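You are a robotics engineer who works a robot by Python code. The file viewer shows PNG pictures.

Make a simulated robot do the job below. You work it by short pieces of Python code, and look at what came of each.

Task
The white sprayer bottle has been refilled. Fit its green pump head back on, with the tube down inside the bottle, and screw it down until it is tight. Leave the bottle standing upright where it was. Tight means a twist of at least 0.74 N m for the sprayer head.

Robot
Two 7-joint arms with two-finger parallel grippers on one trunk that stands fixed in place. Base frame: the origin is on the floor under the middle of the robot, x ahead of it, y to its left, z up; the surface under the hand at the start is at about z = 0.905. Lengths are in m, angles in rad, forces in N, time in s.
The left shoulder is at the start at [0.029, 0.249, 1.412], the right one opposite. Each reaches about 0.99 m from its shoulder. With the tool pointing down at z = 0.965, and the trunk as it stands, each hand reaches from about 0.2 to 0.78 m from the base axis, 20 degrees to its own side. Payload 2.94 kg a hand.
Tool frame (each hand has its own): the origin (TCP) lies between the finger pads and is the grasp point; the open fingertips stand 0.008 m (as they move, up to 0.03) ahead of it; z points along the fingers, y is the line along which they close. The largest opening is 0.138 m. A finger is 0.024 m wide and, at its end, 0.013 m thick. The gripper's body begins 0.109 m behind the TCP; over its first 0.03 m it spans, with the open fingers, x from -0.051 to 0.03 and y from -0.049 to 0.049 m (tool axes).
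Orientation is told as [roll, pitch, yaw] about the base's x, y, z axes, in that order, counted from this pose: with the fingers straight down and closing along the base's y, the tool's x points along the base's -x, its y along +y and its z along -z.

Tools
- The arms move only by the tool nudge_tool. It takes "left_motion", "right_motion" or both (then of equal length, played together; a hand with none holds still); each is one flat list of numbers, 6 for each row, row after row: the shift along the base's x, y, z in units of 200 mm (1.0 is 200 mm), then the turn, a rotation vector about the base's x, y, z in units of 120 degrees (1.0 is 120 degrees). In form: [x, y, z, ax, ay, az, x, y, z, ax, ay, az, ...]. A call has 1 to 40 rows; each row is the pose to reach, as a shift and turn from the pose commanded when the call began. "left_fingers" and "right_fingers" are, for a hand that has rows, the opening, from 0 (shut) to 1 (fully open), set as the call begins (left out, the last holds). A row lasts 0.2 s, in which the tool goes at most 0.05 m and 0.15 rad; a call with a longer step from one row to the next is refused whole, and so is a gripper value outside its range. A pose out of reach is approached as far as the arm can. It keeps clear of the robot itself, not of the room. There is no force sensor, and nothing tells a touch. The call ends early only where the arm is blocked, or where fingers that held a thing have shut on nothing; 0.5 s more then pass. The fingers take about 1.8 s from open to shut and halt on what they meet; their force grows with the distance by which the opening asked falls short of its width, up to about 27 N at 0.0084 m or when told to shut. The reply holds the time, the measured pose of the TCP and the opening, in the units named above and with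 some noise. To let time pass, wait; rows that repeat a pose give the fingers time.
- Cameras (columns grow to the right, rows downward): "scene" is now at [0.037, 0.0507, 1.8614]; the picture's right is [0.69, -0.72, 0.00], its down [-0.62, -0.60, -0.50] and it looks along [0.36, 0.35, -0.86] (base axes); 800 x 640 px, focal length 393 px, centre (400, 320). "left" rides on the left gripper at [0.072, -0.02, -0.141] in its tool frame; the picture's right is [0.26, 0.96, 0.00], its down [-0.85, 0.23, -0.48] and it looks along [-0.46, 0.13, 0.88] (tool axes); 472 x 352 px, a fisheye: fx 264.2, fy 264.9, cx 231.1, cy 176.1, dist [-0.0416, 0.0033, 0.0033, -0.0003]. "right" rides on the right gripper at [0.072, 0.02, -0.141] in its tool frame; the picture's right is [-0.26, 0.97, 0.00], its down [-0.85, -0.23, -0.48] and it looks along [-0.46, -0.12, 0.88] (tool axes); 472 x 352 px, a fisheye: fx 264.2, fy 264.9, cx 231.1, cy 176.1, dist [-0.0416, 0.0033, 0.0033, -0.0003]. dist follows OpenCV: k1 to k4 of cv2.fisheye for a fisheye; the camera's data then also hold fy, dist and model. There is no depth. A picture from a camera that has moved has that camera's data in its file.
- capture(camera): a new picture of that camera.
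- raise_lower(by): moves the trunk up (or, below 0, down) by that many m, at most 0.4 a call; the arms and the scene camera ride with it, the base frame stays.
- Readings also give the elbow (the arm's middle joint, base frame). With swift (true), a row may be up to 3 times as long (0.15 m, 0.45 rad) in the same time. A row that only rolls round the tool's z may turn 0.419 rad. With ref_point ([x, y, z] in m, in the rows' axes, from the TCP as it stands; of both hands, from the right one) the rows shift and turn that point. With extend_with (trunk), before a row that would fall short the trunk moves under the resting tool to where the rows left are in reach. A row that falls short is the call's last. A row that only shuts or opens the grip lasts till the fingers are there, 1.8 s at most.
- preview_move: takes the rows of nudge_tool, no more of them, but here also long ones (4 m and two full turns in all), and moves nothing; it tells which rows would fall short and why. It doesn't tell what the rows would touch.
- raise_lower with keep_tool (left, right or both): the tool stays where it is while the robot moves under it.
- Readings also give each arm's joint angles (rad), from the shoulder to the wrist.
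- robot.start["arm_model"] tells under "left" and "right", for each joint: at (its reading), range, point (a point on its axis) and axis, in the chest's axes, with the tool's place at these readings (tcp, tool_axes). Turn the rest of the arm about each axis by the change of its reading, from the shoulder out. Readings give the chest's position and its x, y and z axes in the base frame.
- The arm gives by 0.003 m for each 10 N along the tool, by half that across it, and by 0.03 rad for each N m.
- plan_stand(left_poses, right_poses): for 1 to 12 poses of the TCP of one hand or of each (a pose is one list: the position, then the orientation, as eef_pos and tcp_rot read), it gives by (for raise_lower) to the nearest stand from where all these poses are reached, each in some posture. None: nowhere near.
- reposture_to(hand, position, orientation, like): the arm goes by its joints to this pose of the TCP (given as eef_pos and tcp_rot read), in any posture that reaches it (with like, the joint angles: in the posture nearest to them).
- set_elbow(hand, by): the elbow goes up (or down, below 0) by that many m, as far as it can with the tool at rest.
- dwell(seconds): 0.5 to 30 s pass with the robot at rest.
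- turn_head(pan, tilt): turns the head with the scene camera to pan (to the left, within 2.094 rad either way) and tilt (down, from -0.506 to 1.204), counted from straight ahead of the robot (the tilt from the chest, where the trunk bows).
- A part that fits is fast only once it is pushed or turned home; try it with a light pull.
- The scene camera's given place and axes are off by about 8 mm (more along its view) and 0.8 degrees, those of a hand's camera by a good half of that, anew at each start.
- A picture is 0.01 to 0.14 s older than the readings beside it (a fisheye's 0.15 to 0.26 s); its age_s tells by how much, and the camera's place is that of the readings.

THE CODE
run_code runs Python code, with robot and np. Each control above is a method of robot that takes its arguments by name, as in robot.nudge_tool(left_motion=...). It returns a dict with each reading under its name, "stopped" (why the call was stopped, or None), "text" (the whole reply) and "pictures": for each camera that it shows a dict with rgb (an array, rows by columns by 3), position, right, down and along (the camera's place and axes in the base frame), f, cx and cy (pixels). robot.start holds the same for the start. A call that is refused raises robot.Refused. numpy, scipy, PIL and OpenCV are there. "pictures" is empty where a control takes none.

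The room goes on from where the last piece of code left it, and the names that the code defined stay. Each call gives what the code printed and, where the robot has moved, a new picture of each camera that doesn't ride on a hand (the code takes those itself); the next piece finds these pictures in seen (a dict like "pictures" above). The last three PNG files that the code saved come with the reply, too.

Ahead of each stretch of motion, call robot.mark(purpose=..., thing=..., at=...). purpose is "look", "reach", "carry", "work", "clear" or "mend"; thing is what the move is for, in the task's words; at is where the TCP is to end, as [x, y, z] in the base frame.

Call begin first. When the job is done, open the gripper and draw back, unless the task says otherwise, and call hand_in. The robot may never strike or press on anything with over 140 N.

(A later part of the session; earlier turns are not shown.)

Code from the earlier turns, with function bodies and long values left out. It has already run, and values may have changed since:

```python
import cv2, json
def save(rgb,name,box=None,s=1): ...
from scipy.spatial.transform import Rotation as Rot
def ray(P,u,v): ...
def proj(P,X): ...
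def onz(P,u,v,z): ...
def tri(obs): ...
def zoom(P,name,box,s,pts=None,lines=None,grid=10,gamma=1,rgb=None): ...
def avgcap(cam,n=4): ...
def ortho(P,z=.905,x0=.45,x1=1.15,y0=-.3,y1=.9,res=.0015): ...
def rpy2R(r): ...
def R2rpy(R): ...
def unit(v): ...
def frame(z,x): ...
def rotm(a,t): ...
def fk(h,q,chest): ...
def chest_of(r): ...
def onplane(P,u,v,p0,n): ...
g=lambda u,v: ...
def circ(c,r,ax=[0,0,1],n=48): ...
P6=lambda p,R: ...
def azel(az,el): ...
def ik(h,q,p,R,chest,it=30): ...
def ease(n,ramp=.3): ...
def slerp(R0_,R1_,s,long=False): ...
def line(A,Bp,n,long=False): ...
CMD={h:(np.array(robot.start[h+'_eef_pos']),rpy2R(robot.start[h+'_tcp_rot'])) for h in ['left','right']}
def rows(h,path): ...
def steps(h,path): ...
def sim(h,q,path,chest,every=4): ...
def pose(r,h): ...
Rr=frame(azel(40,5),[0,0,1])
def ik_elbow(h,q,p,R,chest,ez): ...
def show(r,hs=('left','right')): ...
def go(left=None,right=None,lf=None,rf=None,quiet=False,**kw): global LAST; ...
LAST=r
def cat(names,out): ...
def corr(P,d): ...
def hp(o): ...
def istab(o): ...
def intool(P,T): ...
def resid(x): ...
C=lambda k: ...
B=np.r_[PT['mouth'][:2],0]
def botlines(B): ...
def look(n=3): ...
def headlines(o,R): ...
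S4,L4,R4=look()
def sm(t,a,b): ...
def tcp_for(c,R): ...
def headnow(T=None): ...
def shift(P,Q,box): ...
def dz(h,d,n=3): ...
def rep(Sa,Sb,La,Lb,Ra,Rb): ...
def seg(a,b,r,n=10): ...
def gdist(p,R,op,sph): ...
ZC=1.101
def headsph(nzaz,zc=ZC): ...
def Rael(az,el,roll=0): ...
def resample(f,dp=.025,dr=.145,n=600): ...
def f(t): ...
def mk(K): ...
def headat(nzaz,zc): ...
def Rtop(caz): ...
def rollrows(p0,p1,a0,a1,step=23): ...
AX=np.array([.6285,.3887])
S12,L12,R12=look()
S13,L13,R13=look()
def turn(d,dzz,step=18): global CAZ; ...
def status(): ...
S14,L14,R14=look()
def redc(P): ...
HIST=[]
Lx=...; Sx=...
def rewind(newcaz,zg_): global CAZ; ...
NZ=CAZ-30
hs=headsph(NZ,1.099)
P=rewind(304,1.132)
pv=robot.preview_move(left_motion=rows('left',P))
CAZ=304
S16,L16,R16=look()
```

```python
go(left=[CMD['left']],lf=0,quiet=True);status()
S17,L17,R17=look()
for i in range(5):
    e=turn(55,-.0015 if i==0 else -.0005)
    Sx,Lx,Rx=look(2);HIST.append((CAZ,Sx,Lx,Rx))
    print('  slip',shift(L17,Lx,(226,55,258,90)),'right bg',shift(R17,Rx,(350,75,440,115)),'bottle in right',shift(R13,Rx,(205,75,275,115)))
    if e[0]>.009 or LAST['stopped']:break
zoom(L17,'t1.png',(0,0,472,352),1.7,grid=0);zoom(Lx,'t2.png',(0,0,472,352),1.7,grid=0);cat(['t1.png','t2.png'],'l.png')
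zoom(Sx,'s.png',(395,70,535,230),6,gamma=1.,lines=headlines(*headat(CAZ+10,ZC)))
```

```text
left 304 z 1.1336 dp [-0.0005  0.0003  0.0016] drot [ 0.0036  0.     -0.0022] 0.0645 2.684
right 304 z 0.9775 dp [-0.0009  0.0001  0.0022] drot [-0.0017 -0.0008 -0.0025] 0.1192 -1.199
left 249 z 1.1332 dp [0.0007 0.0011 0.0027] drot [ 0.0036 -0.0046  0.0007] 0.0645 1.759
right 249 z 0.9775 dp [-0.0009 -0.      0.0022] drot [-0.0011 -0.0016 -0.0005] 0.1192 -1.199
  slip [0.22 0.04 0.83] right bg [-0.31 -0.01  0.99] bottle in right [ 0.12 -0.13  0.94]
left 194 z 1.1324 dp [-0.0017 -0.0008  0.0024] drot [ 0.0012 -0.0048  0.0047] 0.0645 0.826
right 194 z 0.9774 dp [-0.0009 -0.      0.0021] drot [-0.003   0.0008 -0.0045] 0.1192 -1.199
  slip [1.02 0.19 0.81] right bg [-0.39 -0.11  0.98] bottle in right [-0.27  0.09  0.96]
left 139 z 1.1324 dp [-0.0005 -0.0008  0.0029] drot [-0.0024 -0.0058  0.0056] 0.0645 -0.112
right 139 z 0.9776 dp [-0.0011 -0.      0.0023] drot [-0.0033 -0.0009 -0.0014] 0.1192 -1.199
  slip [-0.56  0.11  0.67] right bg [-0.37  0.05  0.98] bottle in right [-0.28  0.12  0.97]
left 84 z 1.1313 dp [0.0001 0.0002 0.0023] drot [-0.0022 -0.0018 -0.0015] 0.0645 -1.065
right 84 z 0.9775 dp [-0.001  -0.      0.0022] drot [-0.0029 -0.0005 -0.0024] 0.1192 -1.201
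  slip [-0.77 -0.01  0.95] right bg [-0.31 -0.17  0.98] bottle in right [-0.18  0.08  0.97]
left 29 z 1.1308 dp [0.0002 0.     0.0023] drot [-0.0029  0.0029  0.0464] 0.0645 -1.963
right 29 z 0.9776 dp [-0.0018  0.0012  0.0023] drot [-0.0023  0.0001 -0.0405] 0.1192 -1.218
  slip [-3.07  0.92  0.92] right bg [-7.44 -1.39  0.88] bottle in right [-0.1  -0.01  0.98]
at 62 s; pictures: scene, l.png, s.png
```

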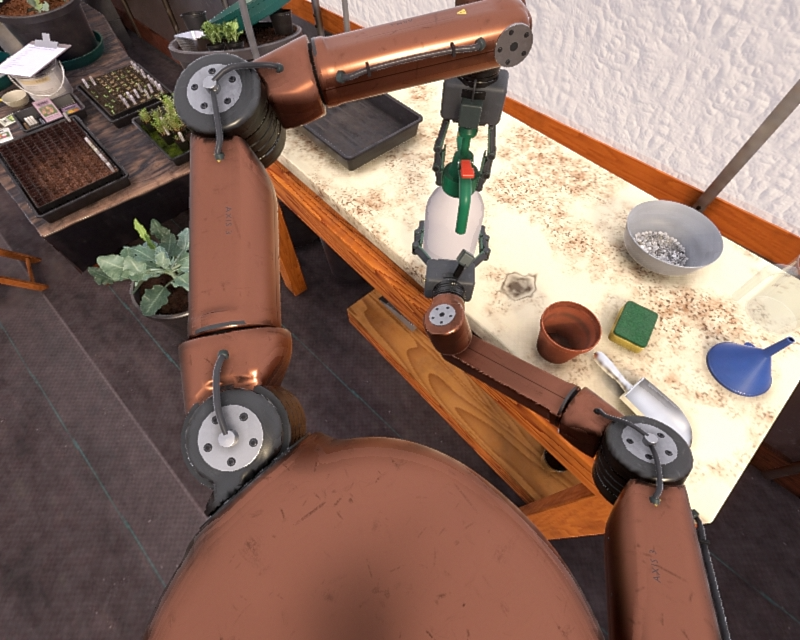

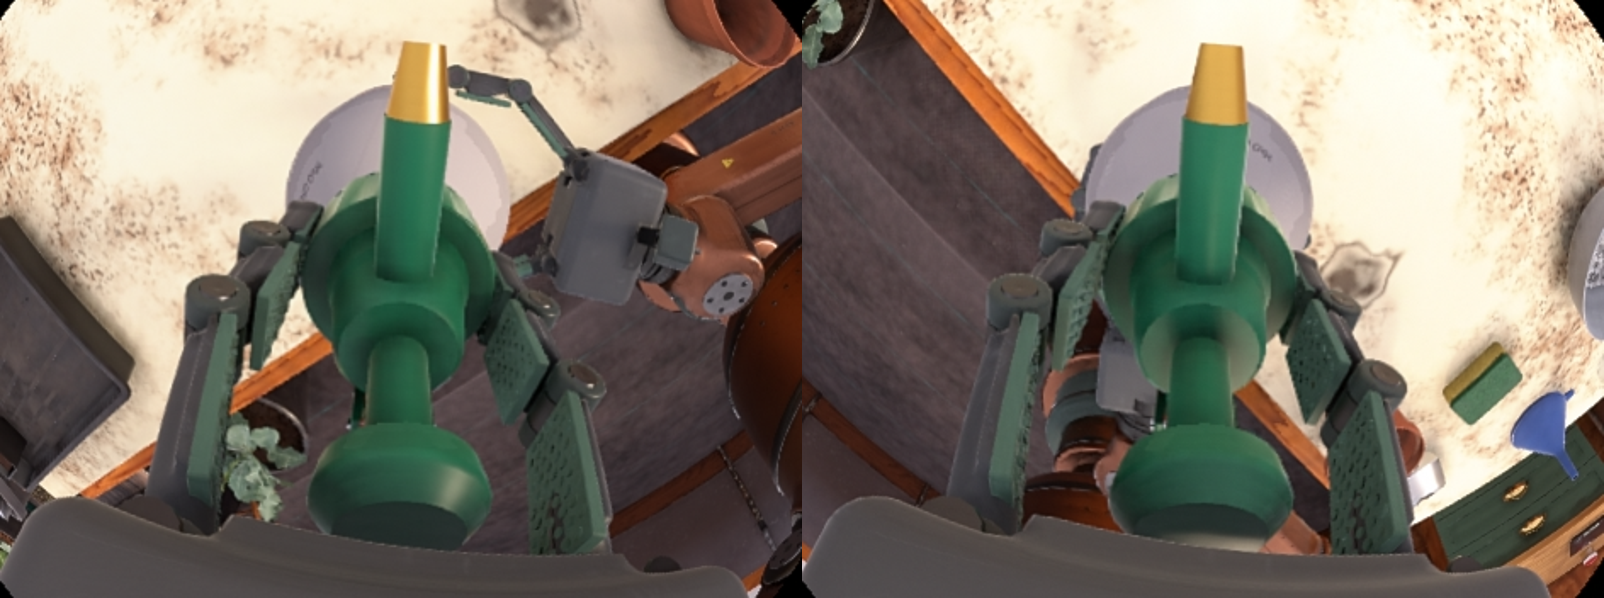

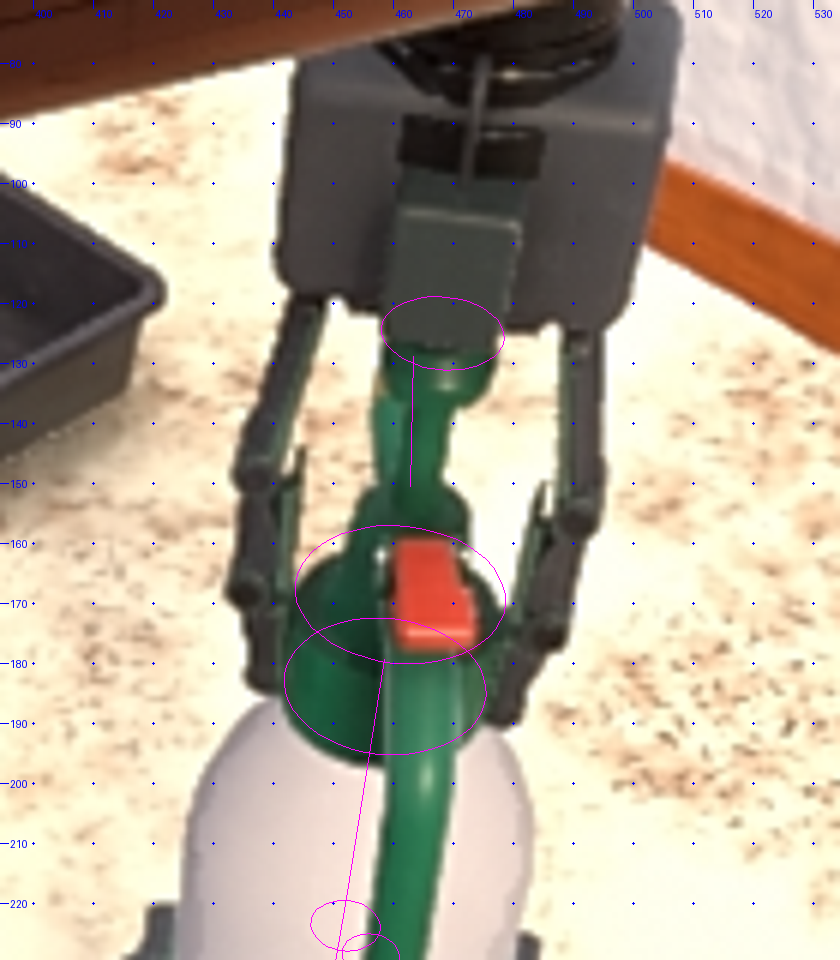

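```python
S18,L18,R18=look(4)
o,Rh=headat(CAZ+10+3.5,1.0965);he=o+Rh@[-.0896,0,-.0287];print('handle end',he,'right cam',R18['position'],np.linalg.norm(he-R18['position']))
zoom(S18,'s.png',(415,170,515,300),8,gamma=.8,lines=headlines(o,Rh)[-1:])
zoom(R18,'r.png',(0,0,472,352),2,grid=0,lines=headlines(o,Rh)[-1:])
save(np.hstack([HIST[0][2]['rgb'],HIST[-3][2]['rgb']]),'a.png',s=1.6)
# right camera housing corners from two views (before the last stroke)
zoom(L16,'t1.png',(350,100,440,180),9,gamma=.8);zoom(S16,'t2.png',(445,235,495,280),16,gamma=.8,grid=5);cat(['t1.png','t2.png'],'a.png')
```

```text
handle end [0.5626 0.3273 1.0678] right cam [0.5299 0.2862 1.0589] 0.05330408815119446
at 62 s; pictures: s.png, r.png, a.png
```

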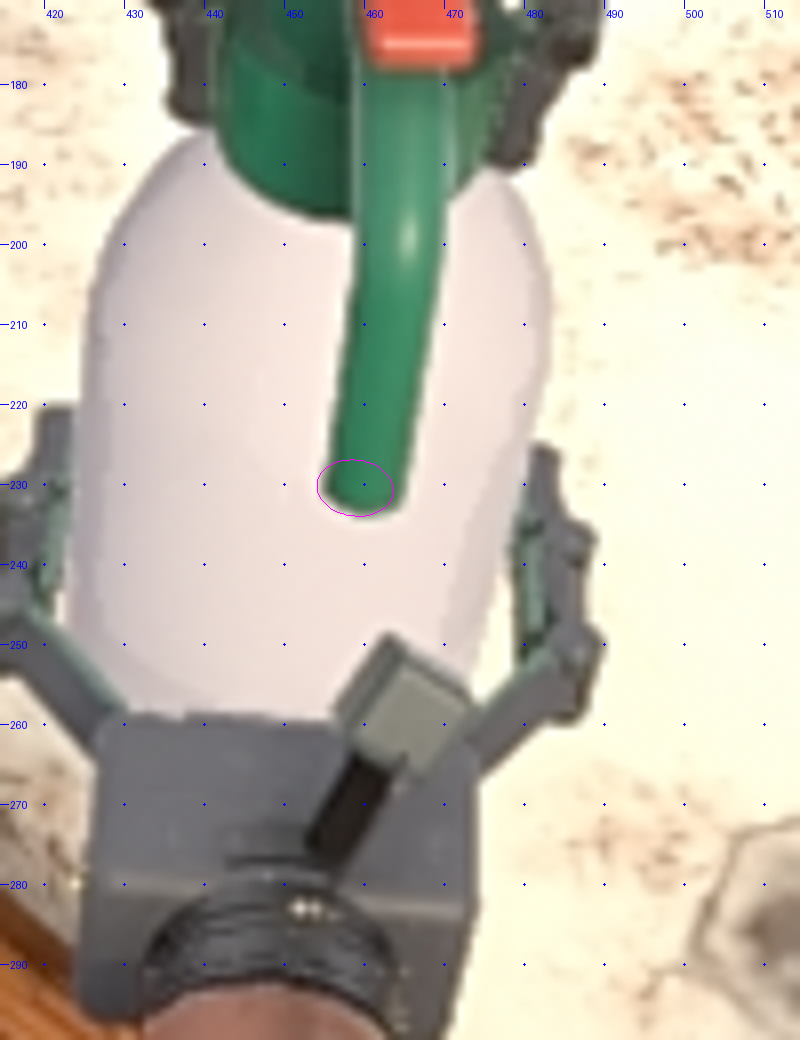

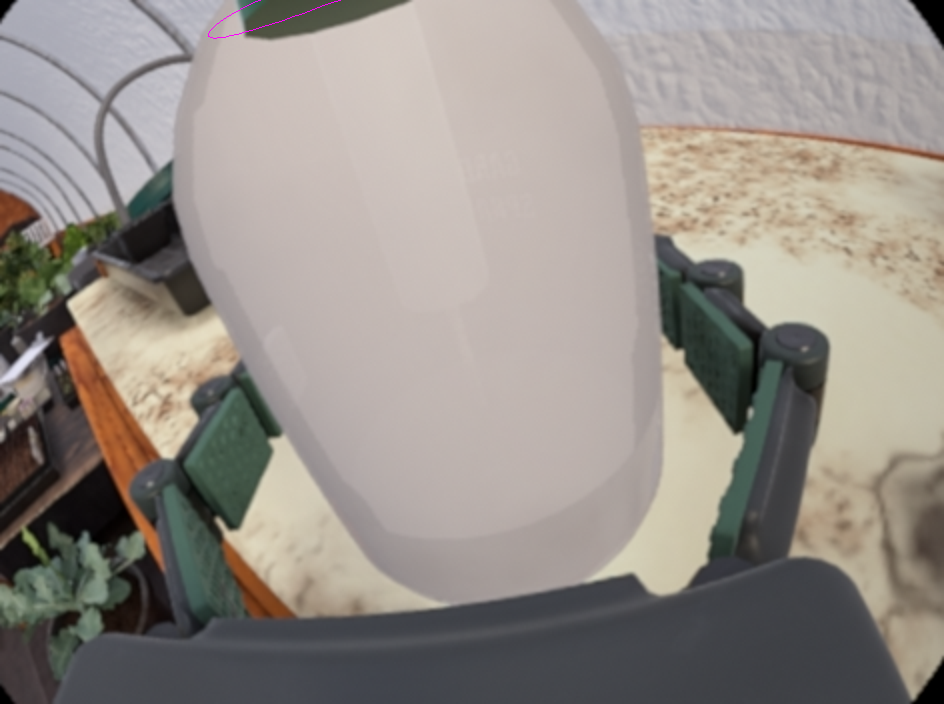

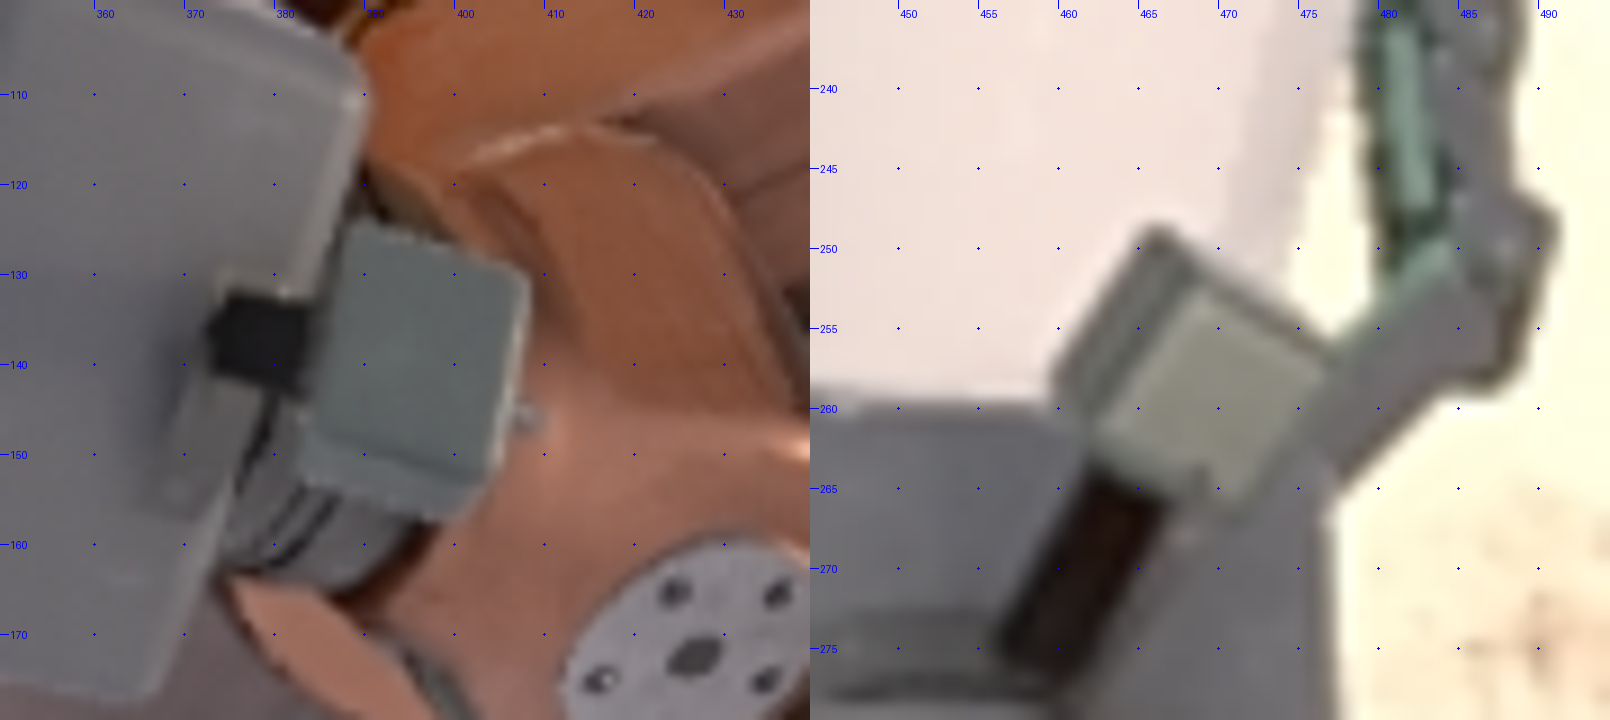

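```python
robot.mark(purpose='work',thing='green pump head, light pull to check it',at=[float(x) for x in CMD['left'][0]+[0,0,.005]])
turn(-3,.005)
S19,L19,R19=look()
print('trigger in scene',shift(S18,S19,(456,156,477,182)),'cap edge',shift(S18,S19,(443,186,470,202)),'table',shift(S18,S19,(520,130,570,200)))
```

```text
left 32 z 1.1321 dp [ 0.0011  0.0007 -0.0014] drot [-0.0025  0.002   0.0131] 0.0645 -1.944
right 32 z 0.9773 dp [ 0.0007 -0.0006  0.002 ] drot [-0.0021  0.0003 -0.0195] 0.1192 -1.21
trigger in scene [ 0.45 -0.4   0.94] cap edge [ 0.87 -0.01  1.  ] table [ 0.12 -0.16  0.99]
at 63 s; pictures: scene
```

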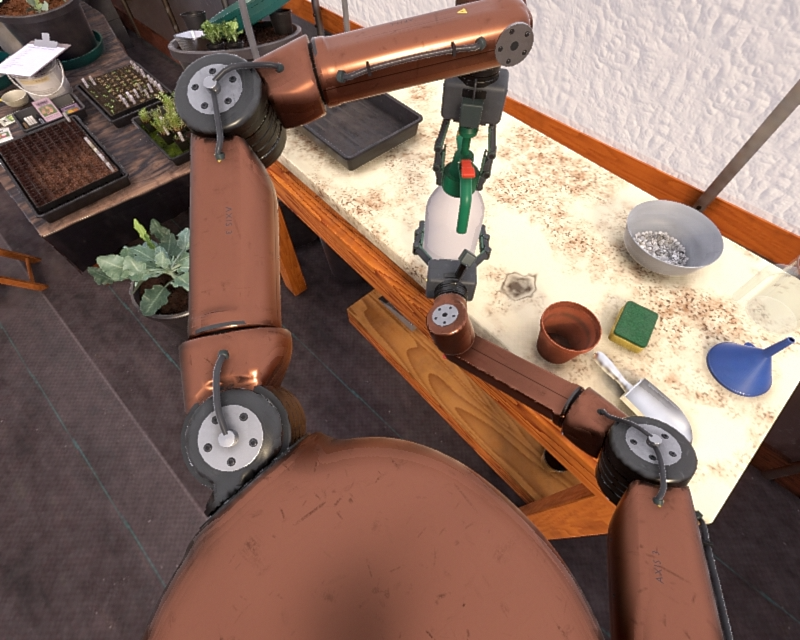

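```python
pL=CMD['left'][0];eL=np.r_[AX-.09*azel(CAZ,0)[:2],1.29]
N=12;pl=[]
for s_ in ease(N):
    p=pL.copy();p[2]+=(eL[2]-pL[2])*np.sin(s_*np.pi/2);p[:2]+=(eL-pL)[:2]*sm(s_,.35,1.);pl.append((p,Rael(CAZ,90-10*sm(s_,.35,1))))
prr=line(CMD['right'],(CMD['right'][0]-.14*Rr[:,2]+[0,0,.02],Rr),N)
print(np.round([gdist(p,R,.1,headsph(CAZ+14,1.097)) for p,R in pl],3),np.round([gdist(p,R,.138,headsph(CAZ+14,1.097)) for p,R in prr],3))
pv=robot.preview_move(left_motion=rows('left',pl),right_motion=rows('right',prr));print(pv['text']);assert 'every row' in pv['text']
robot.mark(purpose='clear',thing='green pump head and white sprayer bottle',at=[float(x) for x in eL])
go(left=[CMD['left']],right=[CMD['right']],lf=.75,rf=1)
go(left=pl,right=prr)
S20,L20,R20=look()
zoom(S20,'s.png',(395,100,535,300),5,gamma=1.2,lines=botlines(B)[:2])
zoom(R20,'r.png',(0,0,472,352),2.4,grid=0,gamma=1.3)
```

```text
[0.016 0.016 0.025 0.029 0.03  0.03  0.037 0.052 0.068 0.079 0.082 0.083] [0.051 0.053 0.058 0.067 0.077 0.078 0.077 0.075 0.075 0.076 0.079 0.08 ]
every row is in reach
left [0.6302 0.3884 1.1345] err [ 0.0017 -0.0003  0.001 ] [-0.0026  0.0042  0.0001] open 0.1042 q [1.887, 1.328, -1.459, 1.541, 1.943, -1.714, -1.962] elb [0.2991, 0.509, 1.3321]
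right [0.6258 0.3867 0.9767] err [-0.0006  0.0008  0.0014] [-0.0013 -0.0004 -0.0015] open 0.1379 q [1.426, -0.002, -1.611, 1.237, -0.387, -0.89, -1.203] elb [0.4121, -0.1232, 1.0625]
t 63.9 stopped None chest [0.0332, 0.0014, 1.1695] [0.9958, 0.0, -0.0917]
left [0.5525 0.3412 1.2893] err [ 0.0003  0.0002 -0.0007] [-0.0005  0.0027 -0.0017] open 0.1042 q [2.178, 1.398, -1.381, 1.735, 2.004, -1.908, -1.738] elb [0.2511, 0.5121, 1.3919]
right [0.5199 0.2971 1.0083] err [0.0004 0.0008 0.0008] [-0.0042  0.0023  0.0005] open 0.1379 q [1.365, 0.204, -1.627, 1.824, -0.38, -1.25, -1.36] elb [0.4256, -0.2009, 1.0581]
t 66.7 stopped None chest [0.032, 0.0002, 1.1712] [0.9959, 0.0, -0.0905]
at 67 s; pictures: scene, s.png, r.png
```

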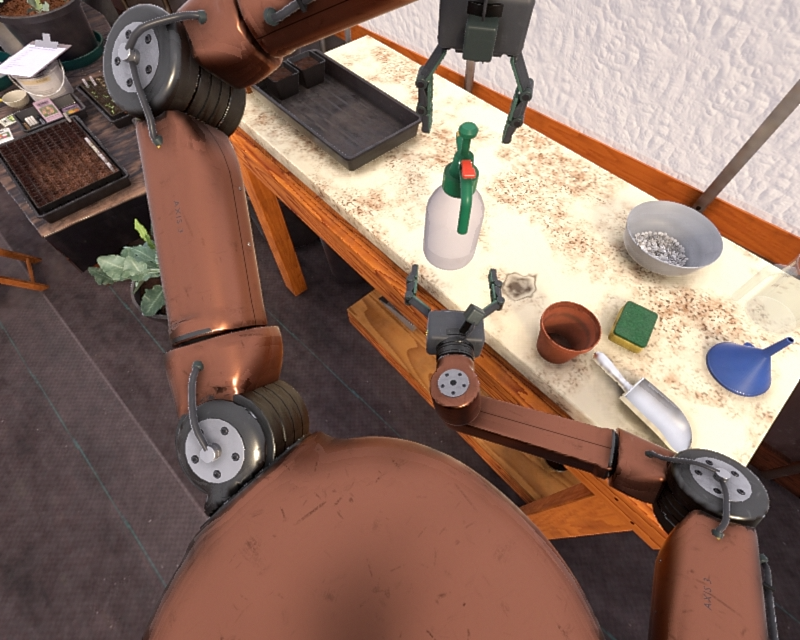

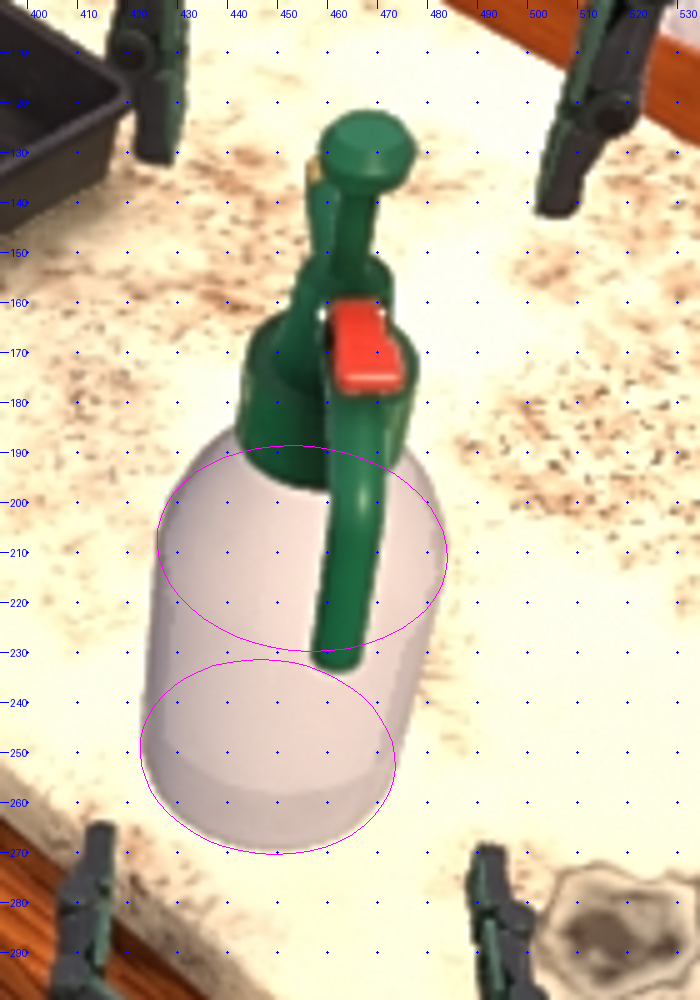

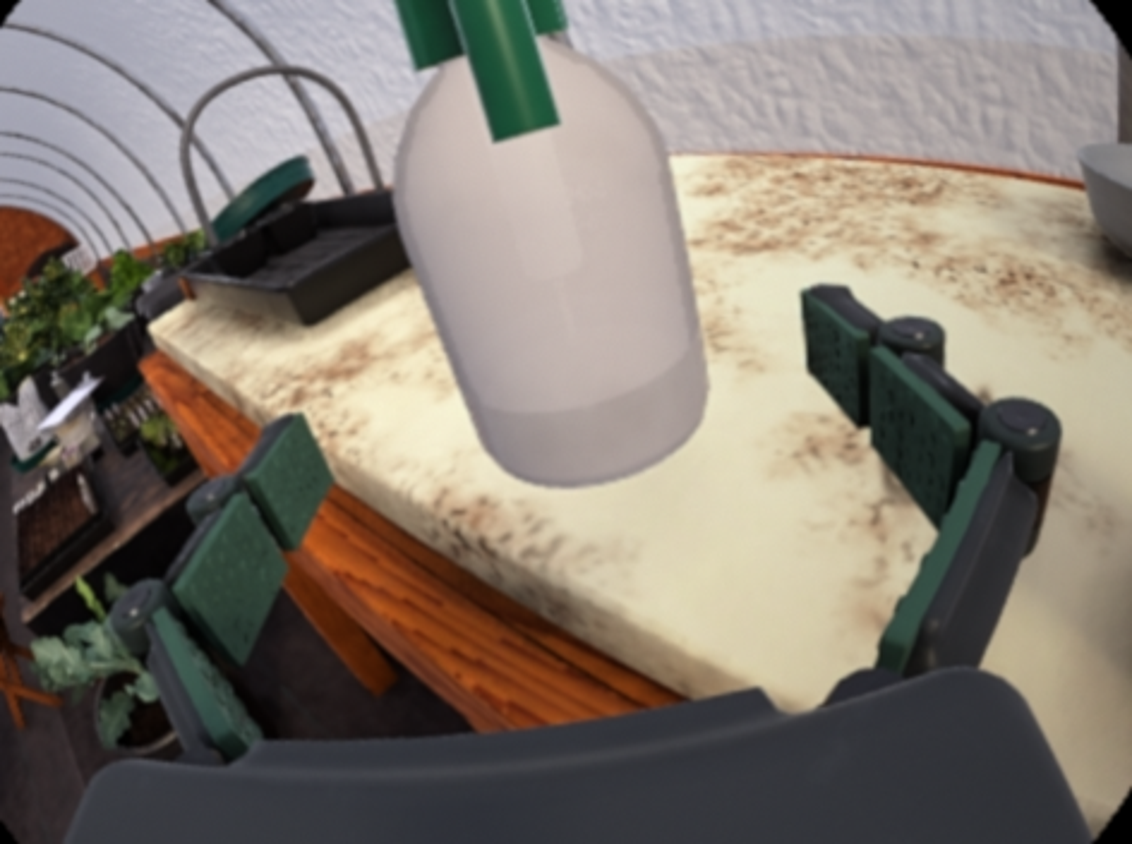

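Request:
hand_in()

```text
Handed in.
```

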